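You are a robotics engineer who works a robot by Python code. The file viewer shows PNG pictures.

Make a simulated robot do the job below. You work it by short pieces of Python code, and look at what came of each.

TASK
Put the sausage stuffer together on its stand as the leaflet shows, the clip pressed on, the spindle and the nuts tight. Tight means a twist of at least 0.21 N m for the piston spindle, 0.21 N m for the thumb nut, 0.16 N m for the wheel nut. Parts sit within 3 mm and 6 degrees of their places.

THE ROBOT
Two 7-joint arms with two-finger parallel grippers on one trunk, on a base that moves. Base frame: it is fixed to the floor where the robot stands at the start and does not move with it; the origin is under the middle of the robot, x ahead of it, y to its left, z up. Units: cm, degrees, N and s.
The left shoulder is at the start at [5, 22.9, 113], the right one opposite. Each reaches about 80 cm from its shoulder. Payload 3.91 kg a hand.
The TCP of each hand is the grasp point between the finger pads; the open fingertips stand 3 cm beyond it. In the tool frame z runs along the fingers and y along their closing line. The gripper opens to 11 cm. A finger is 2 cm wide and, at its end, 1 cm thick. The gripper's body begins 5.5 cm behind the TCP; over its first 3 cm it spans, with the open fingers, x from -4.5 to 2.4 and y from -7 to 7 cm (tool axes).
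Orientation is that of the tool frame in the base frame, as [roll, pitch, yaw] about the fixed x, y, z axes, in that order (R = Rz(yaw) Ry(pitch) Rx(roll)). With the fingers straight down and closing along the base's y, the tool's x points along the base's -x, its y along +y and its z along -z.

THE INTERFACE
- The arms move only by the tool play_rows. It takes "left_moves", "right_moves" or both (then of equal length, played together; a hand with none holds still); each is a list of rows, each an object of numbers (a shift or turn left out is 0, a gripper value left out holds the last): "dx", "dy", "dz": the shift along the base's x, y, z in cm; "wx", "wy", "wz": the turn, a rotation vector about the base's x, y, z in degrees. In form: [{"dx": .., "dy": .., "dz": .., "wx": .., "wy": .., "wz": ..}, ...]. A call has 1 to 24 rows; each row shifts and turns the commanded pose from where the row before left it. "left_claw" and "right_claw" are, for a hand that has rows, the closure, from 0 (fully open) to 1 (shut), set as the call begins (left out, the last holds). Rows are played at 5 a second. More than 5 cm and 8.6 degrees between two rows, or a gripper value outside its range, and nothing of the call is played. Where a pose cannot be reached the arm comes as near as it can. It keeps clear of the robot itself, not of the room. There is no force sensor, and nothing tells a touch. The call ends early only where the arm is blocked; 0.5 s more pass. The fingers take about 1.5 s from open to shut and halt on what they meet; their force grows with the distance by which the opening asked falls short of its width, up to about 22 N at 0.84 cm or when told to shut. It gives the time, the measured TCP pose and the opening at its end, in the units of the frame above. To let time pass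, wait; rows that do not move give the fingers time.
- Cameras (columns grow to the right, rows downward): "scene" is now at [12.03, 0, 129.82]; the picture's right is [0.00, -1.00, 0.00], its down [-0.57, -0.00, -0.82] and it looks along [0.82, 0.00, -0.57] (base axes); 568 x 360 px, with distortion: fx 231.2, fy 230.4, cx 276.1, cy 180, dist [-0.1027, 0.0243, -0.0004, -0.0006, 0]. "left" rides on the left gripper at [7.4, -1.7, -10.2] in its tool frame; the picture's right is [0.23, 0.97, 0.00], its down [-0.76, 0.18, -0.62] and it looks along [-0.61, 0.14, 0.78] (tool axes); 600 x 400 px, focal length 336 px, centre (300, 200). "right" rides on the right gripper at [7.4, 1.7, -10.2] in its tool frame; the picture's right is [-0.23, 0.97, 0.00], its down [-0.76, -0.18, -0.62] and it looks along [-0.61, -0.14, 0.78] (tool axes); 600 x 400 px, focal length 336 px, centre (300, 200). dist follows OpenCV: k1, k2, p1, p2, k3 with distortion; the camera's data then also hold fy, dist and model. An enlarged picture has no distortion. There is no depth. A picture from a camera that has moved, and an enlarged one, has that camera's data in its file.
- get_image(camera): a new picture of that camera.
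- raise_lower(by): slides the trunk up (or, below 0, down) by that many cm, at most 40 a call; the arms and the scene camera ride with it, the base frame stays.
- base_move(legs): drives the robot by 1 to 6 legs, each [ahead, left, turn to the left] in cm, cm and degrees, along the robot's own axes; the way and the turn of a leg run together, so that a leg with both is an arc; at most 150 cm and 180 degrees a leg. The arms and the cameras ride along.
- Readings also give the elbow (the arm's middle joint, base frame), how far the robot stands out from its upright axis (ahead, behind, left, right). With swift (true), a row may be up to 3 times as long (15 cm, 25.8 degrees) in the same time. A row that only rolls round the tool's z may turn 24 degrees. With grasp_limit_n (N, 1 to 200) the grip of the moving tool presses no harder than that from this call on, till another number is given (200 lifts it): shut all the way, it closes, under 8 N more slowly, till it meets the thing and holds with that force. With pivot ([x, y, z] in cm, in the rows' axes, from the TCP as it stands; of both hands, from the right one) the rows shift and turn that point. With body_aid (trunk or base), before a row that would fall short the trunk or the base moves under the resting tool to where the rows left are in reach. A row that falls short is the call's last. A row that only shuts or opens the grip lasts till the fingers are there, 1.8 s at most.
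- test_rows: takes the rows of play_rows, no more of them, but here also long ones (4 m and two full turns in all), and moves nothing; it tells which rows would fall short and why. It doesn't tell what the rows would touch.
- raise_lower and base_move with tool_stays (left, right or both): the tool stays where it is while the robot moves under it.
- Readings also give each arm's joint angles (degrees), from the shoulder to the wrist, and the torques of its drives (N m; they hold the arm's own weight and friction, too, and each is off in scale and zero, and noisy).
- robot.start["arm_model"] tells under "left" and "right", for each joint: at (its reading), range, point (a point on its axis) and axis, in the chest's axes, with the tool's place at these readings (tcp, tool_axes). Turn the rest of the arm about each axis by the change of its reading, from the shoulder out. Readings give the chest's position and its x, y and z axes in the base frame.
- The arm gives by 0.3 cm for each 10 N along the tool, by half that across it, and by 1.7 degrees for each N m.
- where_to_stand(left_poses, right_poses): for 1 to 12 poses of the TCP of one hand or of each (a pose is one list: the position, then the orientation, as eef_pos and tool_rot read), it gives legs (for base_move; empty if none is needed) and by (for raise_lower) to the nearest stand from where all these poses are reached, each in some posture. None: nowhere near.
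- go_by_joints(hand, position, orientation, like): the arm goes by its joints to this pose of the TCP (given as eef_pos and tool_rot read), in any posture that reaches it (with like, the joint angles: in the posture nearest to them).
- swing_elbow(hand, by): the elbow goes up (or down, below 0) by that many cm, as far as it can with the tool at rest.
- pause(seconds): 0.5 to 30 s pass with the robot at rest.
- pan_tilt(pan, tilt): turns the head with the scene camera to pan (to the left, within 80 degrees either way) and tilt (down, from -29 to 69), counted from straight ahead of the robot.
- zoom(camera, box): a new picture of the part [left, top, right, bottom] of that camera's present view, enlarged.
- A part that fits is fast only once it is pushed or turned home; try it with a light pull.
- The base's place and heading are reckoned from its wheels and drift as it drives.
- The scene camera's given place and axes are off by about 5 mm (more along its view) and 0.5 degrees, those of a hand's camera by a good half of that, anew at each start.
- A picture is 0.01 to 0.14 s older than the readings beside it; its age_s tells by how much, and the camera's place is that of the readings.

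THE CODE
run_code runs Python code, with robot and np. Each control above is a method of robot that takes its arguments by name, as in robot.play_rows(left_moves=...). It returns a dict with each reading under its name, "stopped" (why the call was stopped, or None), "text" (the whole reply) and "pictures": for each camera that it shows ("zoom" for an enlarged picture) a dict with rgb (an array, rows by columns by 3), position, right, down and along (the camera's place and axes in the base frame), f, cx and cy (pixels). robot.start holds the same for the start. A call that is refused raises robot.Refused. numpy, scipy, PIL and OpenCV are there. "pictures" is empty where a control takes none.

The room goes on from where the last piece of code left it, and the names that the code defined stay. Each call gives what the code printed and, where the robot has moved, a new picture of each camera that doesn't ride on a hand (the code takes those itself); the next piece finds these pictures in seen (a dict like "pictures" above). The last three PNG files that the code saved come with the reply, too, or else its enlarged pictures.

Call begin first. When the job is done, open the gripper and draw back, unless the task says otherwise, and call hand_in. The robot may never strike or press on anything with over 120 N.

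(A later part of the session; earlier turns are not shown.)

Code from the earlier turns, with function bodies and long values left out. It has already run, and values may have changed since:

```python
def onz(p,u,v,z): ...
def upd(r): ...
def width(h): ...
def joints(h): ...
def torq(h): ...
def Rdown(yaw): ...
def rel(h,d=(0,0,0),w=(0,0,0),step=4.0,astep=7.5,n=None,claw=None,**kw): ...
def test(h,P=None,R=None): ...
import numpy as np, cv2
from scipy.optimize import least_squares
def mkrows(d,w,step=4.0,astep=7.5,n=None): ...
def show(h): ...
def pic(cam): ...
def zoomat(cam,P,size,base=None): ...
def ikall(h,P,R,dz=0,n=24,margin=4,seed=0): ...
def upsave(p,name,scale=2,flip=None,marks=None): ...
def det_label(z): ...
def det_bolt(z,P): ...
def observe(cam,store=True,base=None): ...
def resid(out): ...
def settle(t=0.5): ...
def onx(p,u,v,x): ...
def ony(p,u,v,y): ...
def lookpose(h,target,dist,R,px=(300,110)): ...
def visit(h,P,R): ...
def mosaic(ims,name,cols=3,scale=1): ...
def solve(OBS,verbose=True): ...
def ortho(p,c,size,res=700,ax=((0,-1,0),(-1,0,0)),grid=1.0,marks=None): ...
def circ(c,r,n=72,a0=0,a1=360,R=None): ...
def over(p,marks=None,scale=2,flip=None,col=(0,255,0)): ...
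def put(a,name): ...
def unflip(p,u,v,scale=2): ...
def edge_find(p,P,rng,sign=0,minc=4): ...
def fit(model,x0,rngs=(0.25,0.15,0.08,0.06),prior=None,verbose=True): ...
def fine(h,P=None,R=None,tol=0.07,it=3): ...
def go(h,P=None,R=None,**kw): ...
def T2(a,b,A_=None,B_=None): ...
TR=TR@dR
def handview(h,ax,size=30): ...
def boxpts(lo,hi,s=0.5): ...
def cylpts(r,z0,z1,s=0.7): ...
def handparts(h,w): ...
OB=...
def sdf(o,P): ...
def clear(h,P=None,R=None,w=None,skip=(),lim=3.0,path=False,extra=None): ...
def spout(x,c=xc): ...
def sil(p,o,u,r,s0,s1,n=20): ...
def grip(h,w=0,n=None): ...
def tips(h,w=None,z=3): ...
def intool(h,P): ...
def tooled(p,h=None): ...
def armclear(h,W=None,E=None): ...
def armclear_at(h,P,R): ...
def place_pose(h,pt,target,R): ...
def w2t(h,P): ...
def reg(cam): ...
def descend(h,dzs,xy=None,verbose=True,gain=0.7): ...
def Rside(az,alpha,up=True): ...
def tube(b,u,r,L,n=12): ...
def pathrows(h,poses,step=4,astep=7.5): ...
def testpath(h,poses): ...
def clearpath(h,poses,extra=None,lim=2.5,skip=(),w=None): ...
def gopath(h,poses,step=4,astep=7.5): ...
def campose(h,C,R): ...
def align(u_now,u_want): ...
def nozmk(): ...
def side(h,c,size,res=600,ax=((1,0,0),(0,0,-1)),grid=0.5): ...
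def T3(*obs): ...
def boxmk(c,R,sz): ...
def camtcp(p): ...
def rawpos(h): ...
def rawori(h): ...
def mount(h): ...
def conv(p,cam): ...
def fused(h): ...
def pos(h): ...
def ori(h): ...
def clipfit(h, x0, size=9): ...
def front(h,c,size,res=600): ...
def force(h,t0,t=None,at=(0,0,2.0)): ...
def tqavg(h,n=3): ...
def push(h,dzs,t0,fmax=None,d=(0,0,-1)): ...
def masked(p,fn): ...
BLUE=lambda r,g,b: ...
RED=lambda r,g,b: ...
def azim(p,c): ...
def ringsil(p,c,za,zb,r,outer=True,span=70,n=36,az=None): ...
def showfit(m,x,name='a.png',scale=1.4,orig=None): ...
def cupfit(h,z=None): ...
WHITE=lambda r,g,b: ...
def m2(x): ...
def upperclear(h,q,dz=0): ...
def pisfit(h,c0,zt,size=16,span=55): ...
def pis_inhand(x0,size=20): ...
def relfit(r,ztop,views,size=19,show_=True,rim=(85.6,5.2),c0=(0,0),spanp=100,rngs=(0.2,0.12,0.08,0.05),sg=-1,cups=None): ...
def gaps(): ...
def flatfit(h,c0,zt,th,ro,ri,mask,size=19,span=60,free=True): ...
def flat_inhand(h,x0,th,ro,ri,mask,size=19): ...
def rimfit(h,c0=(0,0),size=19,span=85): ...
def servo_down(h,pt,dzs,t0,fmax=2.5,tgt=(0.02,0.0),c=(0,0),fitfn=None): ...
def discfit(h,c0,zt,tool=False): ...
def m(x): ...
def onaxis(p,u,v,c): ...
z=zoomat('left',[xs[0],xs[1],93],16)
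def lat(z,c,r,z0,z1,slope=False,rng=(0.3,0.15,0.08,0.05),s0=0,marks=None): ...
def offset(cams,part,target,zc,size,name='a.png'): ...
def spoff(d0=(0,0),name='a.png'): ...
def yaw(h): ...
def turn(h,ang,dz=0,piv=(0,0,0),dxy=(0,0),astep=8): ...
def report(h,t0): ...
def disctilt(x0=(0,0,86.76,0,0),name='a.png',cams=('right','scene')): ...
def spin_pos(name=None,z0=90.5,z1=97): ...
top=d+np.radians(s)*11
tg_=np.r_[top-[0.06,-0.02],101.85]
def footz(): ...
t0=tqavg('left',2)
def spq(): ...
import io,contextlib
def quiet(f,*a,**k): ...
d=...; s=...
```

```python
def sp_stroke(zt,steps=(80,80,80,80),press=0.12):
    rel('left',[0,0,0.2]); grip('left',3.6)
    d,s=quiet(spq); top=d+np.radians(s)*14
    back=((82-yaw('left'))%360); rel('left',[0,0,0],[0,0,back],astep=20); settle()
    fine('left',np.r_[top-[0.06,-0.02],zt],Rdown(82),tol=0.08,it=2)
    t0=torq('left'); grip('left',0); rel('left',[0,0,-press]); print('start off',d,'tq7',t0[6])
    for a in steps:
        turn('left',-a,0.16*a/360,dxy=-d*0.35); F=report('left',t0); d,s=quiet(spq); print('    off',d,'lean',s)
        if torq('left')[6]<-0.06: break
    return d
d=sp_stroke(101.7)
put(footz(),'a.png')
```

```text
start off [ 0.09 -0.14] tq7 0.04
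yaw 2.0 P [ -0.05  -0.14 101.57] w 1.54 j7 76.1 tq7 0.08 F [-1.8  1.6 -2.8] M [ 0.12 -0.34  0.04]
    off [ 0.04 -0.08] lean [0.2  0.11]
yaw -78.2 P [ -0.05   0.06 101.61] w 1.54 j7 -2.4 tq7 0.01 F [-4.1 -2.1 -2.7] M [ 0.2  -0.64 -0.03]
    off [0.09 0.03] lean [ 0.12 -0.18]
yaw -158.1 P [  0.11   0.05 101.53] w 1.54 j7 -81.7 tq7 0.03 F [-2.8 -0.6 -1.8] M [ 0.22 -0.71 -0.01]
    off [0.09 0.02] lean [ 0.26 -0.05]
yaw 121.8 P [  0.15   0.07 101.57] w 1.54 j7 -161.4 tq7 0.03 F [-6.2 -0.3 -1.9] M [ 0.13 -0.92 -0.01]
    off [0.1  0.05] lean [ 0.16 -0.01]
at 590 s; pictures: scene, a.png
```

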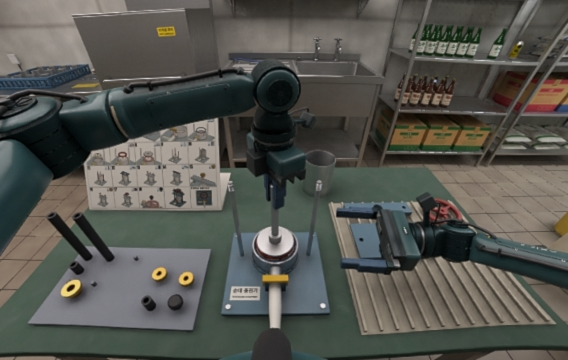

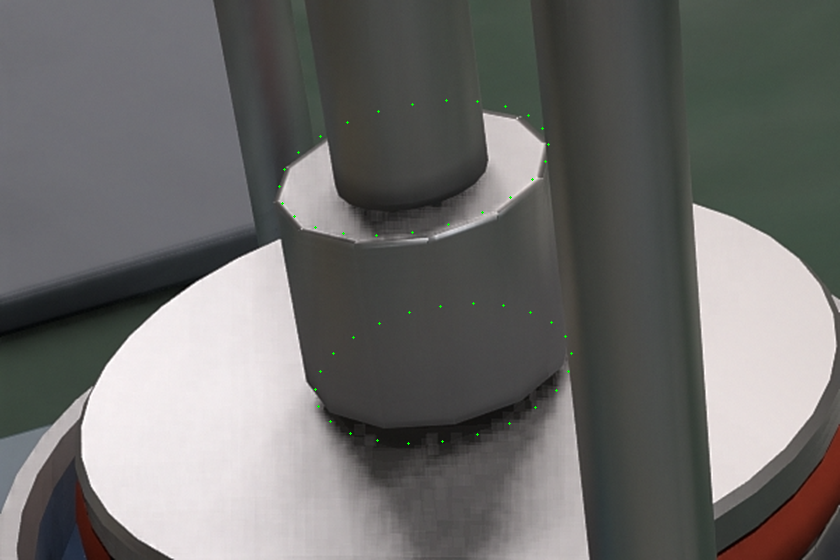

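```python
d=sp_stroke(101.55,press=0.18)
put(footz(),'a.png')
```

```text
start off [0.11 0.1 ] tq7 0.05
yaw 2.0 P [  0.08   0.05 101.59] w 1.58 j7 76.2 tq7 0.04 F [-3.4  1.8 -3.9] M [-0.07 -0.38 -0.01]
    off [ 0.05 -0.01] lean [0.06 0.25]
yaw -78.1 P [  0.01   0.1  101.56] w 1.58 j7 -2.7 tq7 0.02 F [-1.1  2.2 -3.8] M [-0.1  -0.65 -0.03]
    off [-0.05  0.17] lean [0.58 0.2 ]
yaw -158.2 P [  0.02   0.13 101.54] w 1.58 j7 -82.0 tq7 0.03 F [-0.8  0.  -2.4] M [-0.18 -0.92 -0.02]
    off [0.06 0.14] lean [ 0.51 -0.16]
yaw 121.8 P [  0.01   0.08 101.5 ] w 1.58 j7 -161.5 tq7 0.01 F [-3.1 -2.2 -2.6] M [ 0.01 -1.05 -0.05]
    off [0.08 0.1 ] lean [ 0.47 -0.7 ]
at 611 s; pictures: scene, a.png
```

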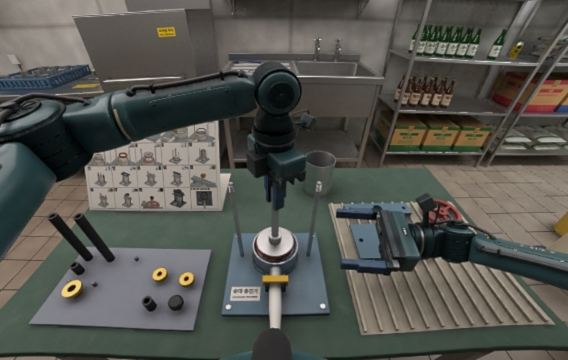

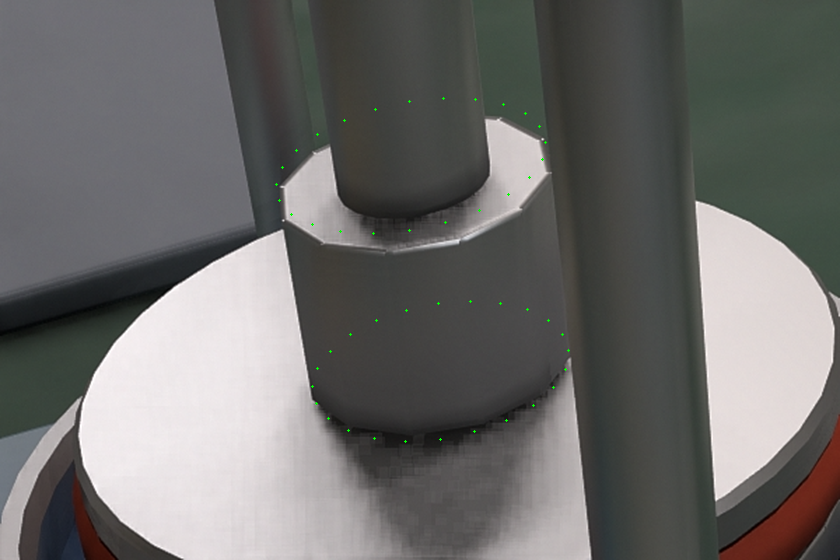

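```python
d=sp_stroke(101.45,steps=(40,)*8,press=0.2)
put(footz(),'a.png')
```

```text
start off [0.06 0.13] tq7 0.06
yaw 42.3 P [  0.03   0.05 101.45] w 1.56 j7 115.5 tq7 0.04 F [-1.  -1.  -3.8] M [ 0.11 -0.17 -0.02]
    off [0.08 0.12] lean [ 0.2  -0.04]
yaw 2.3 P [ -0.18  -0.09 101.53] w 1.56 j7 76.8 tq7 0.02 F [-3.6 -0.3 -2.8] M [ 0.23 -0.41 -0.04]
    off [ 0.07 -0.04] lean [-0.04  0.05]
yaw -37.7 P [ -0.04  -0.06 101.5 ] w 1.56 j7 37.6 tq7 0.04 F [-4.7  0.4 -3.3] M [ 0.04 -0.56 -0.02]
    off [ 0.04 -0.08] lean [-0.02  0.08]
yaw -77.7 P [ -0.17  -0.05 101.5 ] w 1.56 j7 -1.7 tq7 0.01 F [-5.3  0.8 -3.7] M [ 0.04 -0.7  -0.05]
    off [ 0.01 -0.09] lean [-0.04  0.03]
yaw -117.9 P [ -0.26   0.11 101.41] w 1.55 j7 -41.4 tq7 -0.02 F [-3.4  1.2 -2.8] M [ 0.04 -0.84 -0.08]
    off [-0.17  0.01] lean [ 0.24 -0.09]
yaw -157.8 P [ -0.11   0.11 101.48] w 1.56 j7 -81.1 tq7 -0.09 F [-4.   1.9 -3.3] M [-0.02 -0.98 -0.15]
    off [-0.19 -0.  ] lean [0.23 0.1 ]
at 633 s; pictures: scene, a.png
```

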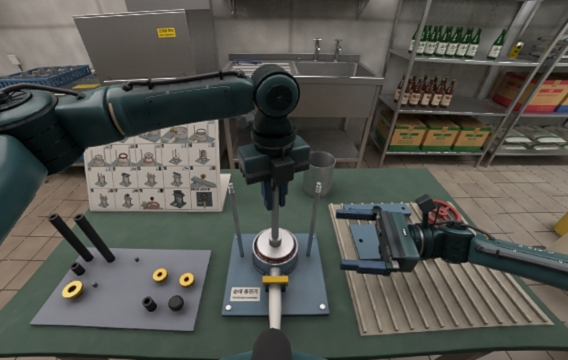

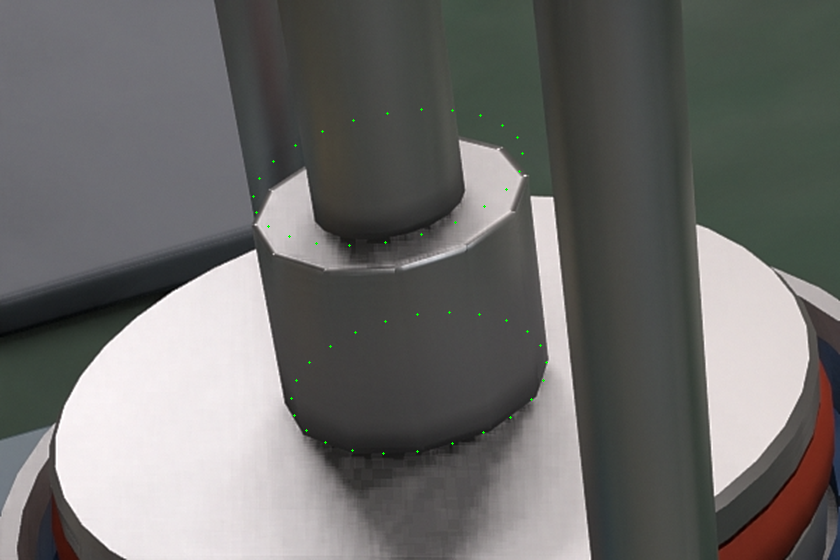

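```python
def footang(cam,c,zt=89.05,size=5,a0=None,tool=False):
    z=zoomat(cam,[c[0],c[1],zt],size*1.5); return z,ortho(z,[c[0],c[1],zt],4,400,grid=0)
t1=torq('left'); ims=[]
c=np.array([-0.17,0])
ims.append(footang('right',c)[1]); print(yaw('left'))
rel('left',[0.1,0,-0.3]); settle(); report('left',t1)
for i in range(3):
    turn('left',-10,0); report('left',t1); ims.append(footang('right',c)[1])
mosaic(ims,'a.png',4)
```

```text
-157.77408823441135
yaw -157.8 P [ -0.12   0.11 101.47] w 1.56 j7 -81.2 tq7 -0.03 F [-0.8 -0.7 -3.6] M [ 0.17 -0.01  0.06]
yaw -168.0 P [ -0.1    0.16 101.39] w 1.55 j7 -91.3 tq7 -0.03 F [-0.6 -1.  -2.2] M [0.19 0.08 0.06]
yaw -178.1 P [ -0.03   0.07 101.31] w 1.54 j7 -101.4 tq7 -0.07 F [ 0.6 -0.5 -2. ] M [ 0.08 -0.05  0.02]
yaw 171.8 P [  0.14   0.01 101.32] w 1.55 j7 -111.8 tq7 -0.05 F [ 0.4 -0.3 -1.9] M [0.11 0.04 0.04]
at 638 s; pictures: scene, a.png
```

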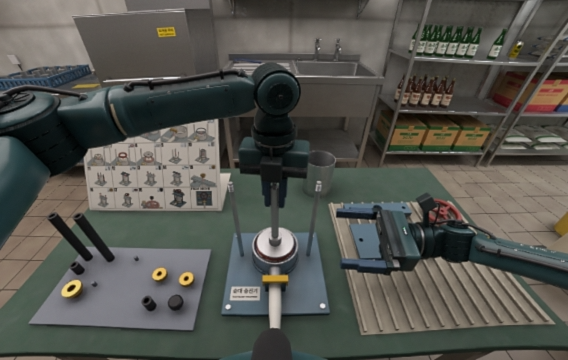

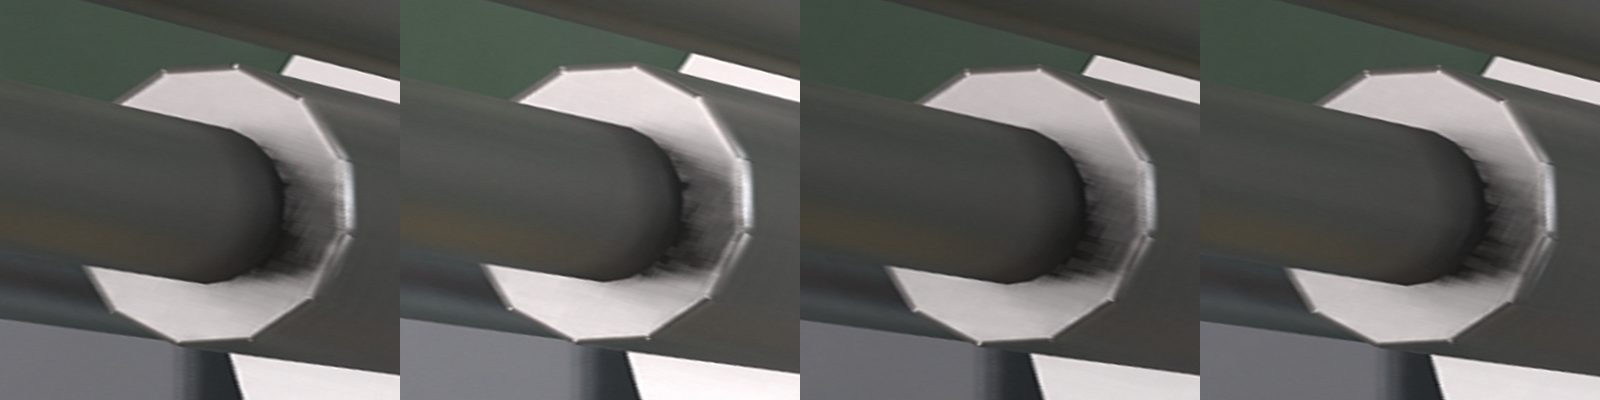

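```python
rel('left',[0,0,0.2]); grip('left',3.6)
d,s=spin_pos(); top=d+np.radians(s)*15
rel('left',[0,0,8.5],step=2); rel('left',[0,0,0],[0,0,((-90-yaw('left'))%360)],astep=20); settle(); grip('left',0)
fine('left',np.r_[top-[0.06,-0.02],109.2],Rdown(-90),tol=0.1,it=2); show('left')
OB['spindle']=('cyl',d[0],d[1],0.8,89,105.7)
for az in(34,4,-11):
    R=Rside(az,60); P=np.array([d[0],d[1],88.2])-R@[0,0,2.2]
    print(az,P,clear('right',P,R,4,skip=['stud']))
    for a in ikall('right',P,R,n=10)[:3]: print('   ',a[0].round(0),round(a[1]),a[2].round(0))
show('right')
```

```text
right t[-0.98  0.19] d 0.156 slope -0.22 r 0.79/5.18 q 0.94/0.67 tgt 0.07
   scene t[-0.  1.] d 0.013 slope 0.02 r 0.79/5.18 q 0.96/0.40 tgt -0.02
spindle at z0 [-0.16  0.01] lean [0.23 0.02]
left P [ -0.2    0.   109.35] rot(vs down) [  0.2   -0.26 -90.01] w 0.01 j [112.   13.  -91.8  85.6 111.  -94.7 -16.8] tq [13.97  0.68  5.25 -2.12  0.03  0.05  0.06] elbow [-10.59  27.96 125.48] chest [-44.12   0.05 113.7 ]
34 [-1.74 -1.05 89.3 ] {'fingers-rodR': 2.64, 'fingers-cup': 1.28, 'fingers-pistonin': 0.13, 'fingers-spindle': 1.2, 'body-rodR': 0.92, 'body-clip': 2.63}
    [ 109.   13. -143.  127.   -3.  -61.  -47.] 4 [-10. -29. 122.]
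4 [-2.06 -0.12 89.3 ] {'fingers-cup': 1.28, 'fingers-pistonin': 0.13, 'fingers-spindle': 1.2, 'body-clip': 2.6}
    [  -0.   -7.  -44.  121.  -38.  -74. -150.] 16 [-38. -18.  83.]
    [ 118.  -18. -143.  121.   38.  -75.  -21.] 4 [-13. -12. 126.]
    [-11. -19. -36. 121. 138.  63.  16.] 4 [-43. -12.  85.]
-11 [-2.03  0.38 89.3 ] {'fingers-cup': 1.28, 'fingers-pistonin': 0.13, 'fingers-spindle': 1.2, 'body-clip': 2.6}
    [  -5.  -19.  -43.  113.  -59.  -74. -142.] 4 [-40. -11.  85.]
    [ -5. -19. -43. 113. 121.  74.  38.] 4 [-40. -11.  85.]
    [ 114.  -19. -137.  113.   54.  -82.  -24.] 4 [-12. -12. 124.]
right P [ -5.19 -14.95  94.51] rot(vs down) [ 73.42  63.76 -76.01] w 11.03 j [  57.2   70.8  -87.1  110.6    1.6   42.6 -121.3] tq [ 8.85  4.67  6.45  0.7   0.35  0.49 -0.09] elbow [-29.13 -51.48 107.18] chest [-44.12   0.05 113.7 ]
at 646 s; pictures: scene, 1928_zoom.png, 1930_zoom.png
```

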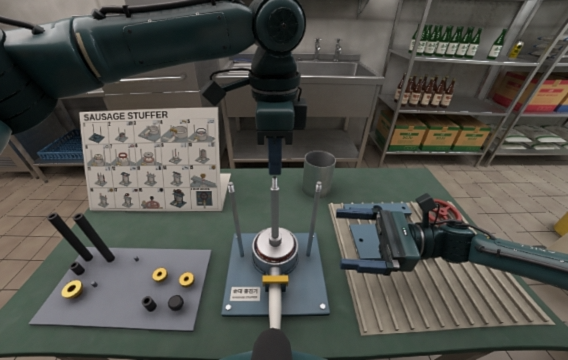

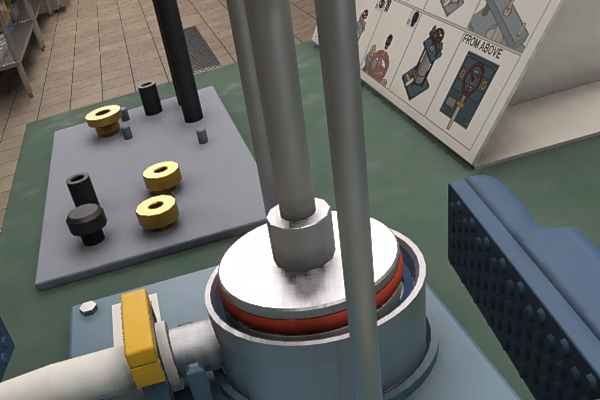

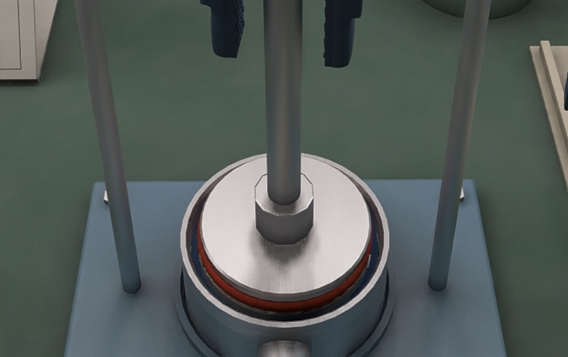

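```python
Gf=np.array([d[0],d[1],88.2])
for up_ in(True,False):
  for al in(60,50):
    for az in(34,19,4,-11):
        R=Rside(az,al,up_); P=Gf-R@[0,0,2.2]
        print(up_,al,az,test('right',P,R)[:110])
        if az in(34,4):
            for a in ikall('right',P,R,n=30,seed=1)[:2]: print('      ',a[0].round(0),round(a[1]),a[2].round(0))
            print('      ',clear('right',P,R,4,skip=['stud','cup'],lim=2))
```

```text
True 60 34 every row is in reach
       [  39.   35.  -71.  127.    4.  -61. -127.] 17 [-22. -39.  94.]
       [  23.   27.  -53.  127.    5.  -63. -146.] 17 [-27. -36.  88.]
       {'fingers-pistonin': 0.13, 'fingers-spindle': 1.2, 'body-rodR': 0.92}
True 60 19 every row is in reach
True 60 4 every row is in reach
       [  11.    3.  -52.  121.  -33.  -82. -137.] 23 [-32. -23.  83.]
       [  16.    7.  -57.  121.  -30.  -86. -131.] 23 [-30. -25.  84.]
       {'fingers-pistonin': 0.13, 'fingers-spindle': 1.2}
True 60 -11 every row is in reach
True 50 34 every row is in reach
       [  34.   27.  -58.  126.   17.  -74. -142.] 18 [-22. -36.  91.]
       [  52.   34.  -76.  126.   19.  -69. -125.] 18 [-18. -39.  97.]
       {'fingers-pistonin': 0.12, 'fingers-spindle': 1.2, 'body-rodR': 0.46}
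True 50 19 every row is in reach
True 50 4 every row is in reach
       [  83.   15. -109.  121.   26.  -92.  -70.] 23 [ -9. -29. 110.]
       [  81.   16. -107.  121.   25.  -93.  -72.] 22 [ -9. -30. 109.]
       {'fingers-pistonin': 0.12, 'fingers-spindle': 1.2}
True 50 -11 every row is in reach
False 60 34 right hand would fall short: row 22, 23 (row 22: joint 5 at its end (1 is at the shoulder); short by 0.6 cm an
       [  82.   33. -115.  127.    0.  -60.   96.] 17 [-13. -38. 109.]
       [ 61.  37. -94. 127.   3. -60.  74.] 17 [-17. -40. 101.]
       {'fingers-pistonin': 0.13, 'fingers-spindle': 1.2, 'body-rodR': 0.71}
False 60 19 right hand would fall short: row 21 (row 21: joint 5 at its end (1 is at the shoulder); short by 0.6 cm and 6.
False 60 4 every row is in reach
       [ 14.   6. -55. 121. -31. -85.  46.] 23 [-31. -24.  84.]
       [ 26.  13. -65. 121. -24. -91.  59.] 23 [-25. -28.  87.]
       {'fingers-pistonin': 0.13, 'fingers-spindle': 1.2, 'cam-nozzle': 1.29}
False 60 -11 every row is in reach
False 50 34 every row is in reach
       [  99.   26. -124.  126.   18.  -55.  101.] 18 [-11. -35. 117.]
       [ 100.   25. -126.  126.   18.  -54.  103.] 18 [-11. -34. 118.]
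       {'fingers-pistonin': 0.12, 'fingers-spindle': 1.2, 'body-rodR': 0.46}
False 50 19 every row is in reach
False 50 4 every row is in reach
       [  85.   15. -110.  121.   27.  -91.  111.] 23 [ -9. -29. 110.]
       [ 72.  18. -99. 121.  19. -96.  99.] 19 [-11. -31. 104.]
       {'fingers-pistonin': 0.12, 'fingers-spindle': 1.2}
False 50 -11 every row is in reach
at 646 s; pictures: scene
```

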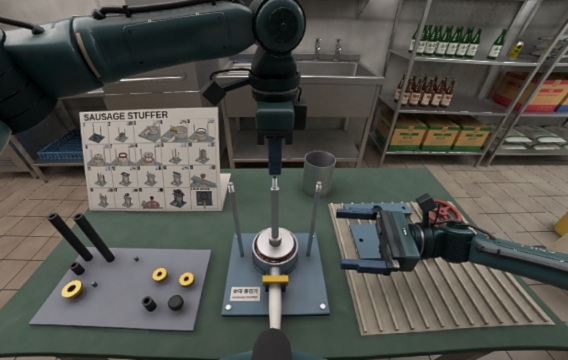

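```python
grip('right',4.6)
Rg=Rside(3.8,60); Pg=Gf-Rg@[0,0,2.2]; Ppre=Pg-Rg@[0,0,3.6]
poses=[([-8,-14,95],Rside(60,70)),([-8,-8,94],Rside(35,60)),(Ppre+[-0.5,-1.5,1],Rside(12,60)),(Ppre,Rg)]
print(clearpath('right',poses),testpath('right',poses+[(Pg,Rg)]))
gopath('right',poses,step=2.5,astep=6); show('right'); print(armclear('right'))
z=zoomat('right',[d[0],d[1],88.5],12)
mosaic([over(z,[circ([d[0],d[1],89.05],1.42,24),tips('right')],1.4),ortho(z,[d[0],d[1],89.05],4,560,grid=0.5)],'a.png',2)
```

```text
{'fingers-rodR': 2.49, 'fingers-spindle': 2.2, 'fingers-pistonin': 1.93} right hand would fall short: row 7, 8 (row 7: joint 4 at its end (1 is at the shoulder); short by 1.4 cm and 6.0 degrees; another posture of the arm reaches the last pose; with body_aid the robot looks for a place from which the rows are in reach)
Traceback (most recent call last):
  File "code126", line 6, in <module>
    gopath('right',poses,step=2.5,astep=6); show('right'); print(armclear('right'))
    ~~~~~~^^^^^^^^^^^^^^^^^^^^^^^^^^^^^^^^
  File "code50", line 30, in gopath
    if t!='every row is in reach': raise Exception(t)
                                   ^^^^^^^^^^^^^^^^^^
Exception: right hand would fall short: row 7, 8 (row 7: joint 4 at its end (1 is at the shoulder); short by 1.4 cm and 6.0 degrees; another posture of the arm reaches the last pose; with body_aid the robot looks for a place from which the rows are in reach)
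at 648 s; pictures: scene
```

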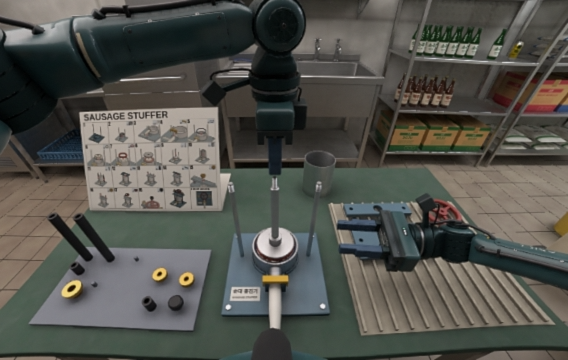

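```python
rel('left',[0,0,1.5])
upd(robot.raise_lower(by=9,tool_stays='both')); settle(); show('left'); show('right')
print(testpath('right',poses+[(Pg,Rg)]))
```

```text
left P [ -0.09  -0.09 110.68] rot(vs down) [  0.25  -0.27 -90.05] w 0.01 j [106.7  13.8 -97.2  90.5 106.  -86.8 -14.7] tq [14.34  0.28  5.37 -1.52  0.02  0.07  0.06] elbow [ -9.71  28.46 130.78] chest [-44.1    0.1  122.26]
right P [ -5.2  -14.93  94.54] rot(vs down) [ 73.36  63.86 -75.89] w 4.61 j [  48.6   63.   -89.1   98.5    4.    47.4 -133.2] tq [ 9.44  5.85  6.03  1.06  0.31  0.66 -0.1 ] elbow [-27.35 -49.71 111.92] chest [-44.1    0.1  122.26]
every row is in reach
at 651 s; pictures: scene
```

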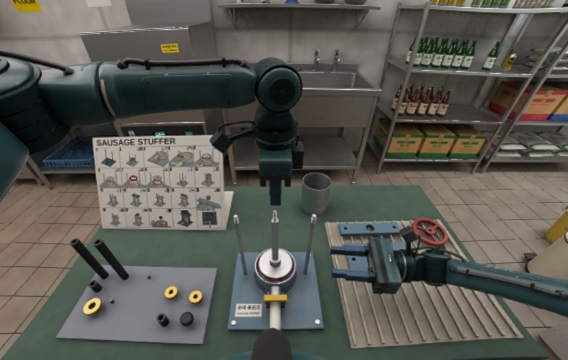

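```python
gopath('right',poses,step=2.5,astep=6); show('right'); print(armclear('right'))
z=zoomat('right',[d[0],d[1],88.5],12)
mosaic([over(z,[circ([d[0],d[1],89.05],1.42,24),tips('right')],1.4),ortho(z,[d[0],d[1],89.05],4,560,grid=0.5)],'a.png',2)
```

```text
right P [-5.27 -0.51 91.  ] rot(vs down) [  88.44    3.31 -153.11] w 4.61 j [   5.6   11.   -59.1  117.1  -38.9  -75.7 -123.6] tq [ 5.64 -1.85  2.13  4.29 -0.92  0.52 -0.09] elbow [-35.45 -27.08  91.89] chest [-44.17   0.06 122.49]
{}
at 655 s; pictures: scene, a.png
```

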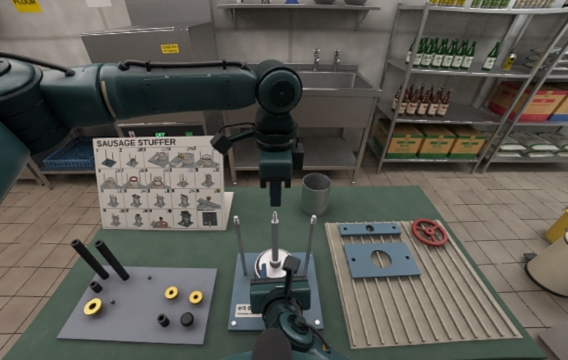

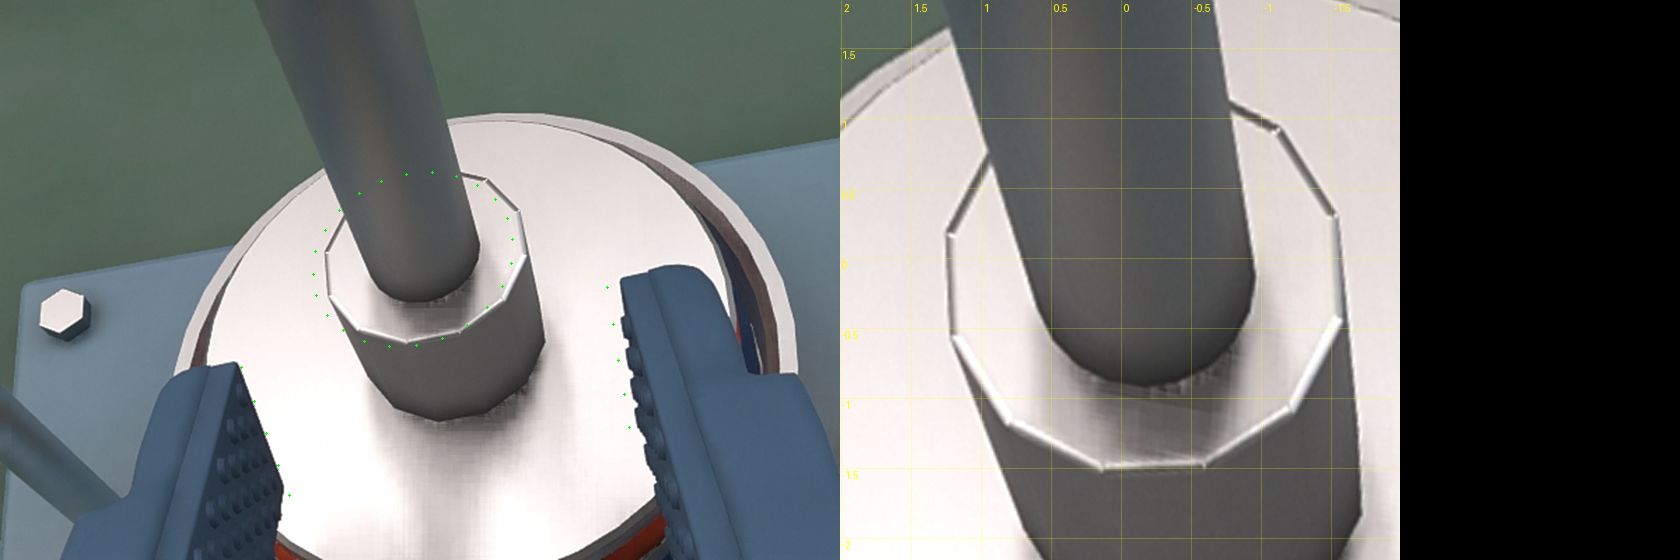

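```python
Gf=np.array([-0.11,-0.18,88.3]); Rg=Rside(2.5,60); Pg=Gf-Rg@[0,0,2.15]
t0r=torq('right'); go('right',Pg+[0,0,0.15],Rg,step=0.7); t0r=tqavg('right',2); fine('right',Pg,Rg,tol=0.08,it=2); show('right'); print(force('right',t0r))
go('left',np.r_[top-[0.06,-0.02],109.1],Rdown(-90),step=0.5); t0l=tqavg('left',2)
push('left',[0.3,0.25,0.25,0.25,0.25,0.25],t0l,fmax=15)
z=zoomat('right',Gf,12); zl=zoomat('left',[0,0,105.6],8)
mosaic([over(z,[tips('right')],1.4),over(zl,None,1.4)],'a.png',2)
```

```text
right P [-2.12 -0.31 89.46] rot(vs down) [  88.86    2.36 -153.91] w 4.61 j [   8.8    9.6  -57.   110.2  -36.9  -72.3 -121.8] tq [ 6.78 -2.92  2.46  4.4  -0.93  0.42 -0.09] elbow [-33.28 -26.31  92.19] chest [-44.17   0.06 122.49]
[ 0.04  0.39  0.72 -0.05  0.15 -0.11]
cmd 0.30 got 0.40 [ -0.29   0.07 108.76] w 0.01 F [-0.6  1.   0. ] M [-0.2  -0.13  0.01]
cmd 0.25 got 0.16 [ -0.49   0.16 108.59] w 0.01 F [-0.4 -0.3 -0.1] M [ 0.05 -0.07 -0.01]
cmd 0.25 got 0.25 [ -0.31   0.01 108.34] w 0.01 F [-0.7  0.6  0.1] M [-0.12 -0.13 -0.01]
cmd 0.25 got 0.08 [ -0.3    0.05 108.26] w 0.01 F [-0.1 -0.2 -3.9] M [-0.04 -0.06  0.03]
cmd 0.25 got -0.00 [ -0.28   0.04 108.26] w 0.01 F [  3.   -2.3 -10.8] M [ 0.14  0.03 -0.03]
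cmd 0.25 got 0.04 [ -0.3    0.1  108.22] w 0.01 F [  0.2  -1.4 -14.1] M [-0.08 -0.07  0.01]
at 668 s; pictures: scene, a.png
```

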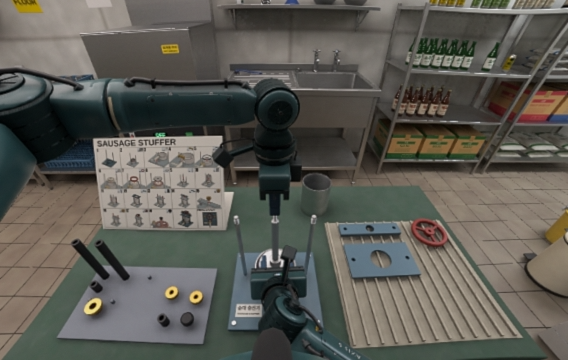

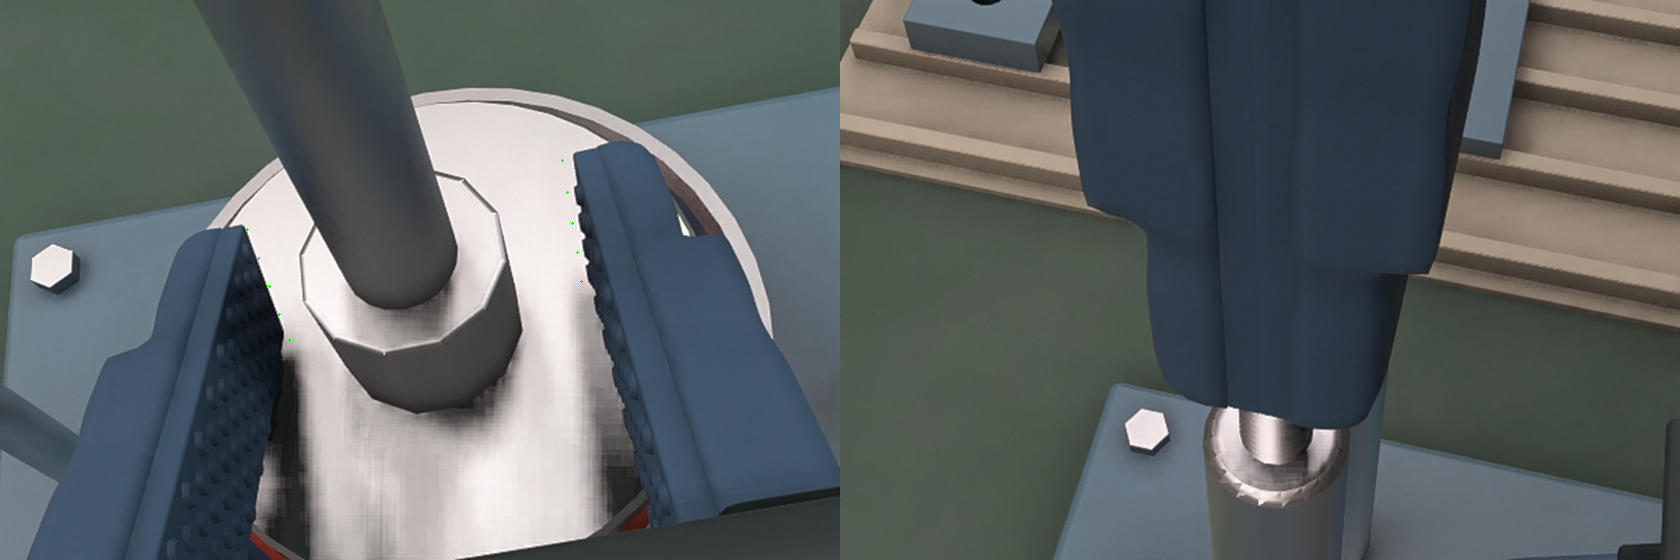

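```python
push('left',[0.25],t0l)
def polyfit(z,c,zt,ap,a0,sides,rngs=(0.15,0.08,0.04),n=12):
    def m(x):
        out=[]
        for k in sides:
            a=np.radians(x[2]+360/n*k); u=np.array([np.cos(a),np.sin(a),0]); v=np.array([-u[1],u[0],0])
            out.append((z,np.array([x[0],x[1],zt])+u*x[3]+np.linspace(-0.7,0.7,10)[:,None]*v*ap*np.tan(np.pi/n)))
        return out
    return fit(m,[c[0],c[1],a0,ap],rngs=rngs,prior=[9,9,99,0.05],verbose=False),m
t0r=tqavg('right',2); print(grip('right',0,200)); ims=[]
def footlog(xf):
    z=zoomat('right',[xf[0],xf[1],88.8],7); x,m=polyfit(z,xf,89.05,1.36,xf[2],[2,3,4,5,6,7,8,9,10])
    ims.append(ortho(z,[x[0],x[1],89.05],4.5,360,grid=0,marks=np.vstack([k[1] for k in m(x)])))
    az=np.degrees(np.arctan2(ori('right')[1,2],ori('right')[0,2]))
    print('hand az %.1f foot'%az,x,'w',width('right'),'dtq',torq('right')-t0r,'FM',force('right',t0r,at=(0,0,2.15)).round(2),'Lz',force('left',t0l)[2].round(1)); return x
xf=footlog([-0.11,-0.18,2.5])
for i in range(4):
    pv=np.array([xf[0],xf[1],88.3])-pos('right'); pv[2]=0
    rel('right',[0,0,0],[0,0,-3],astep=1.5,pivot=[float(v) for v in TR@pv]); settle(); xf=footlog(xf-[0,0,2,0])
mosaic(ims,'a.png',5)
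```

```text
cmd 0.25 got -0.00 [ -0.3    0.1  108.22] w 0.01 F [  0.7  -1.9 -17.7] M [-0.07 -0.04  0.  ]
2.8
hand az 2.9 foot [-0.05 -0.13  2.22  1.38] w 2.8 dtq [ 0.12  1.4   0.93 -0.51 -0.25 -0.49  0.03] FM [ 0.56 -2.61 -0.67  0.03 -0.05 -0.02] Lz -19.7
hand az 0.1 foot [-0.06 -0.07 -0.15  1.39] w 2.8 dtq [-1.09  0.85  0.34 -1.2   0.07 -0.64  0.09] FM [-0.21 -0.86 -2.64 -0.09 -0.13 -0.34] Lz -19.2
hand az -2.9 foot [-0.11 -0.01 -3.21  1.38] w 2.8 dtq [-0.27  0.39  0.6  -0.47 -0.15 -0.61  0.09] FM [-0.24 -0.98 -0.44 -0.12  0.05 -0.4 ] Lz -19.3
hand az -5.9 foot [-0.09 -0.05 -5.98  1.39] w 2.8 dtq [-1.28  0.91  0.87 -1.37 -0.04 -1.03  0.13] FM [-0.38 -1.56 -2.62 -0.19 -0.06 -0.59] Lz -19.1
hand az -9.1 foot [-0.07 -0.08 -8.97  1.4 ] w 2.8 dtq [-0.65 -0.34  0.44 -1.28  0.06 -0.65  0.09] FM [ 1.15  1.54 -2.29 -0.37  0.05 -0.85] Lz -18.9
at 675 s; pictures: scene, a.png
```

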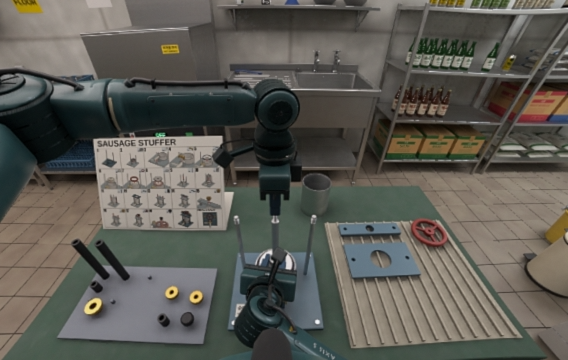

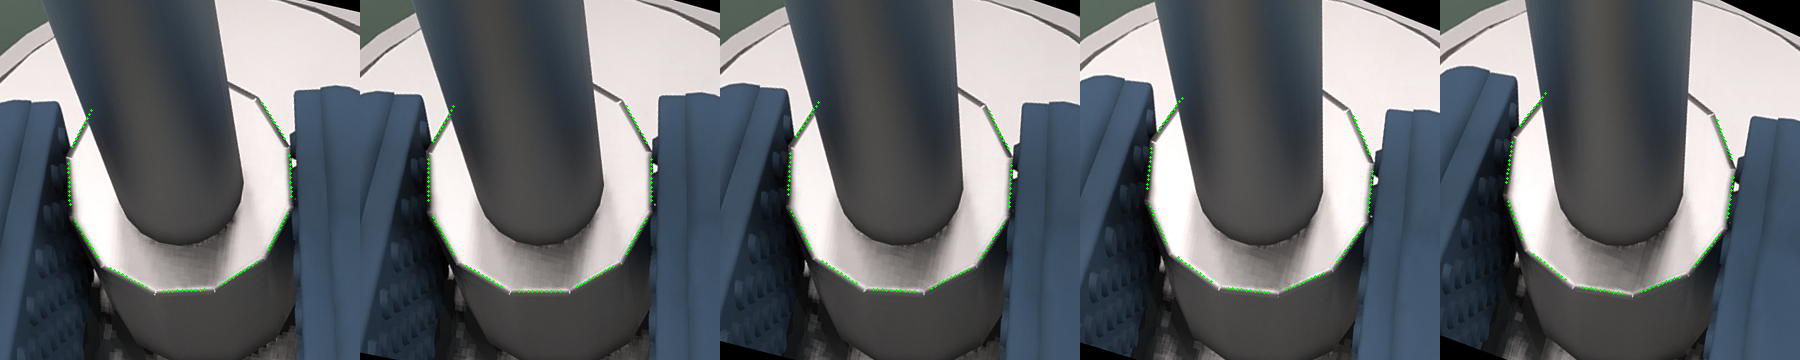

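```python
def facets(z,c,zt,r,a0,a1,sign=0,n=32):
    A=np.linspace(a0,a1,160); P=circ([c[0],c[1],zt],r,160,a0,a1)
    for rng in(0.2,0.08):
        uv,nn,st,k=edge_find(z,P,rng,sign); W=np.array([onz(z,u,v,zt) for u,v in uv]); rad=np.hypot(W[:,0]-c[0],W[:,1]-c[1]); an=np.radians(A)
        B=np.stack([an*0+1,np.cos(an),np.sin(an),np.cos(n*an),np.sin(n*an)],1); ok=st>0
        s=least_squares(lambda x:(B@x-rad)[ok],[r,0,0,0,0],loss='cauchy',f_scale=0.01).x
        P=np.stack([c[0]+(B[:,:3]@s[:3])*np.cos(an),c[1]+(B[:,:3]@s[:3])*np.sin(an),an*0+zt],1)
    return round(np.degrees(np.arctan2(s[4],s[3]))/n,2),round(np.hypot(s[3],s[4]),4),round(float(np.median(np.abs(B@s-rad)[ok])),4)
def spinlog():
    z=zoomat('right',[1.5,0,86.5],13)
    print('   disc facet phase, amp, res',facets(z,xf,86.8,4.13,-75,-5),facets(z,xf,86.8,4.13,45,100)); return z
z=spinlog(); put(over(z),'b.png'); ims=[]
for i in range(3):
    pv=np.array([xf[0],xf[1],88.3])-pos('right'); pv[2]=0
    t=robot.test_rows(right_moves=mkrows([0,0,0],[0,0,-3]))['text']
    rel('right',[0,0,0],[0,0,-3],astep=1.5,pivot=[float(v) for v in TR@pv]); settle(); xf=footlog(xf-[0,0,2,0]); spinlog()
mosaic(ims,'a.png',5); show('right')
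```

```text
disc facet phase, amp, res (np.float64(-2.35), np.float64(0.0015), 0.003) (np.float64(0.81), np.float64(0.0021), 0.0025)
hand az -11.8 foot [ -0.12  -0.2  -11.64   1.38] w 2.8 dtq [-0.66 -0.18  0.45 -1.44  0.25 -0.76  0.1 ] FM [ 1.25  1.57 -2.56 -0.37  0.21 -0.91] Lz -18.8
   disc facet phase, amp, res (np.float64(-3.17), np.float64(0.0007), 0.0023) (np.float64(0.8), np.float64(0.0027), 0.002)
hand az -14.9 foot [ -0.11  -0.21 -14.36   1.39] w 2.8 dtq [ 0.73 -0.49  1.21 -1.35 -0.31 -0.66  0.14] FM [ 3.91  2.27 -1.57 -0.56  0.12 -1.28] Lz -18.8
   disc facet phase, amp, res (np.float64(0.11), np.float64(0.0008), 0.0028) (np.float64(0.65), np.float64(0.0043), 0.0027)
hand az -17.7 foot [ -0.09  -0.13 -17.25   1.4 ] w 2.8 dtq [ 0.14 -1.18  0.83 -1.03 -0.25 -0.7   0.14] FM [ 2.19  2.68 -0.8  -0.56  0.14 -1.3 ] Lz -19.1
   disc facet phase, amp, res (np.float64(-1.22), np.float64(0.0017), 0.0029) (np.float64(1.16), np.float64(0.003), 0.0024)
right P [-2.06  0.55 89.59] rot(vs down) [-82.34  12.81 142.09] w 2.8 j [  14.6   -0.2  -62.3   98.9  -46.1  -91.7 -107. ] tq [ 6.87 -3.77  3.25  3.21 -1.18 -0.25  0.03] elbow [-30.39 -21.15  92.9 ] chest [-44.28   0.09 122.57]
at 678 s; pictures: scene, b.png, a.png
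```

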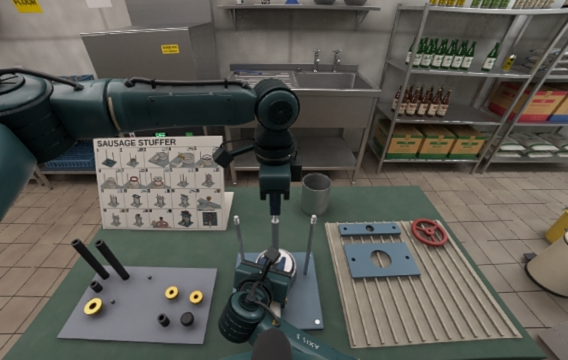

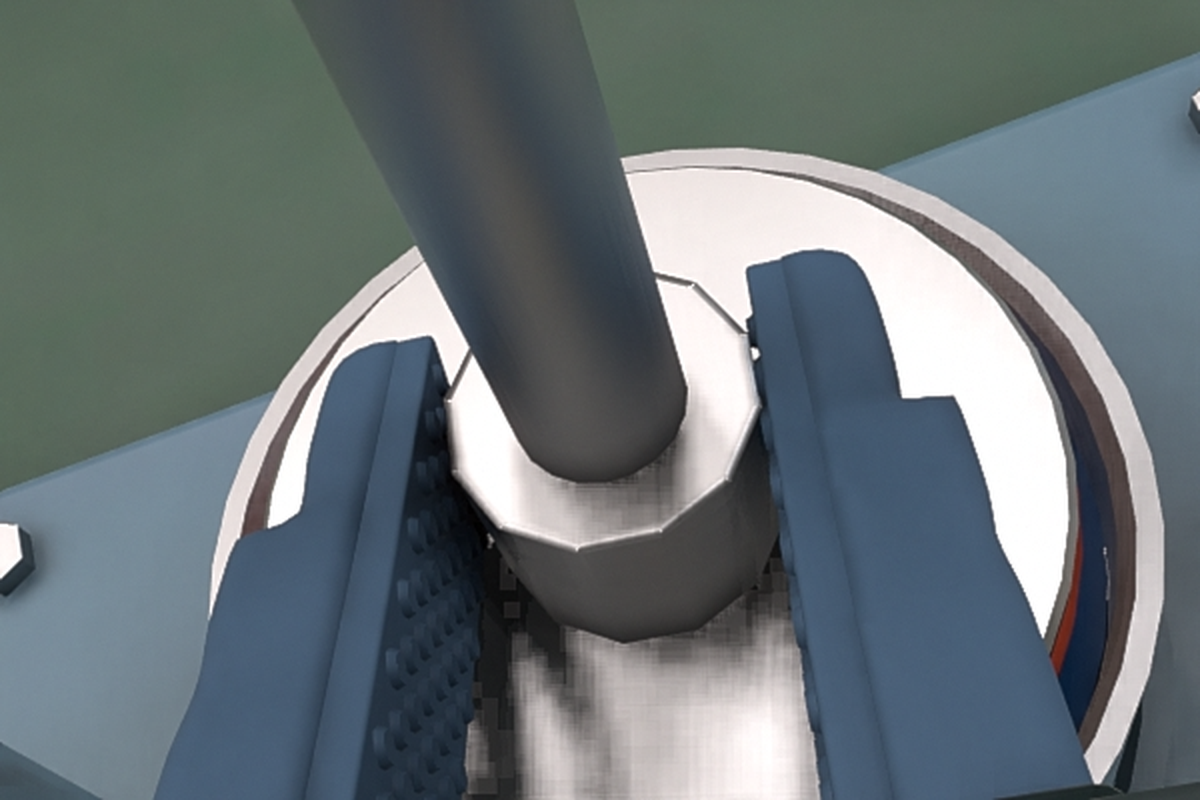

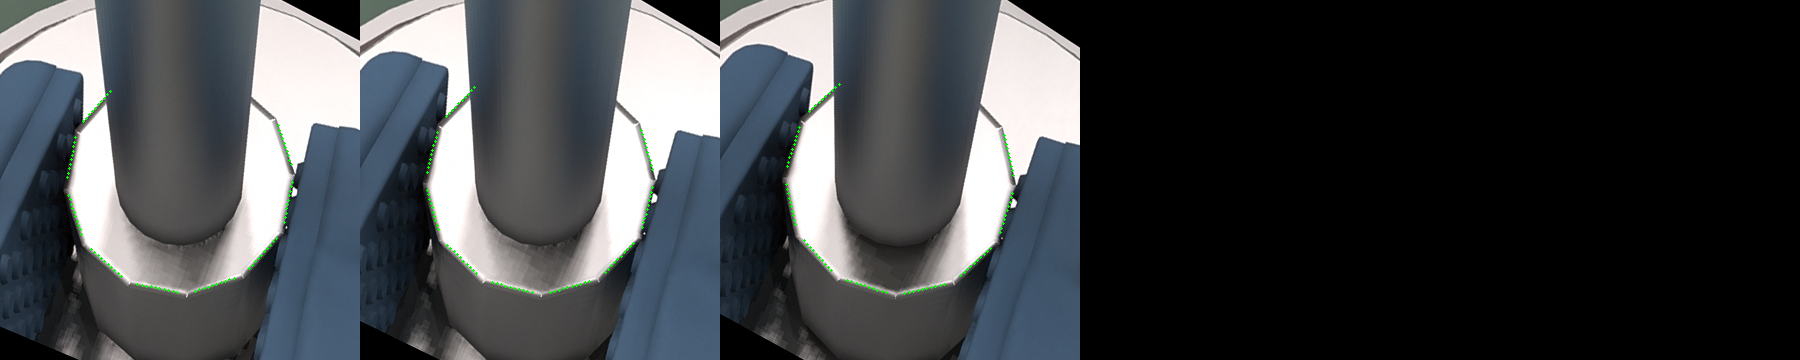

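```python
grip('right',4.6); print(torq('right')); tq_open=tqavg('right',2); print(tq_open)
az1=xf[2]+30
for a in np.linspace(xf[2],az1,4)[1:]:
    Rg=Rside(a,60); Pg=Gf-Rg@[0,0,2.15]; go('right',Pg+[0,0,0.05],Rg,step=0.6,astep=4)
fine('right',Pg,Rg,tol=0.08,it=2); show('right')
pl=pic('left'); zl=zoomat('left',[0,-3,86],14)
mosaic([over(pl,None,1.4),over(zl,None,1.4)],'a.png',2)
```

```text
[ 7.47 -4.63  2.24  4.1  -1.08  0.23 -0.09]
[ 7.39 -4.62  2.31  3.97 -1.06  0.23 -0.1 ]
right P [-1.93 -0.55 89.29] rot(vs down) [  84.01    9.5  -146.16] w 4.6 j [  17.4   19.7  -64.1  113.2  -25.5  -68.1 -119.5] tq [ 7.69 -0.7   3.65  3.98 -0.91  0.45 -0.1 ] elbow [-29.38 -31.88  94.52] chest [-44.28   0.07 122.57]
at 687 s; pictures: scene, a.png
```

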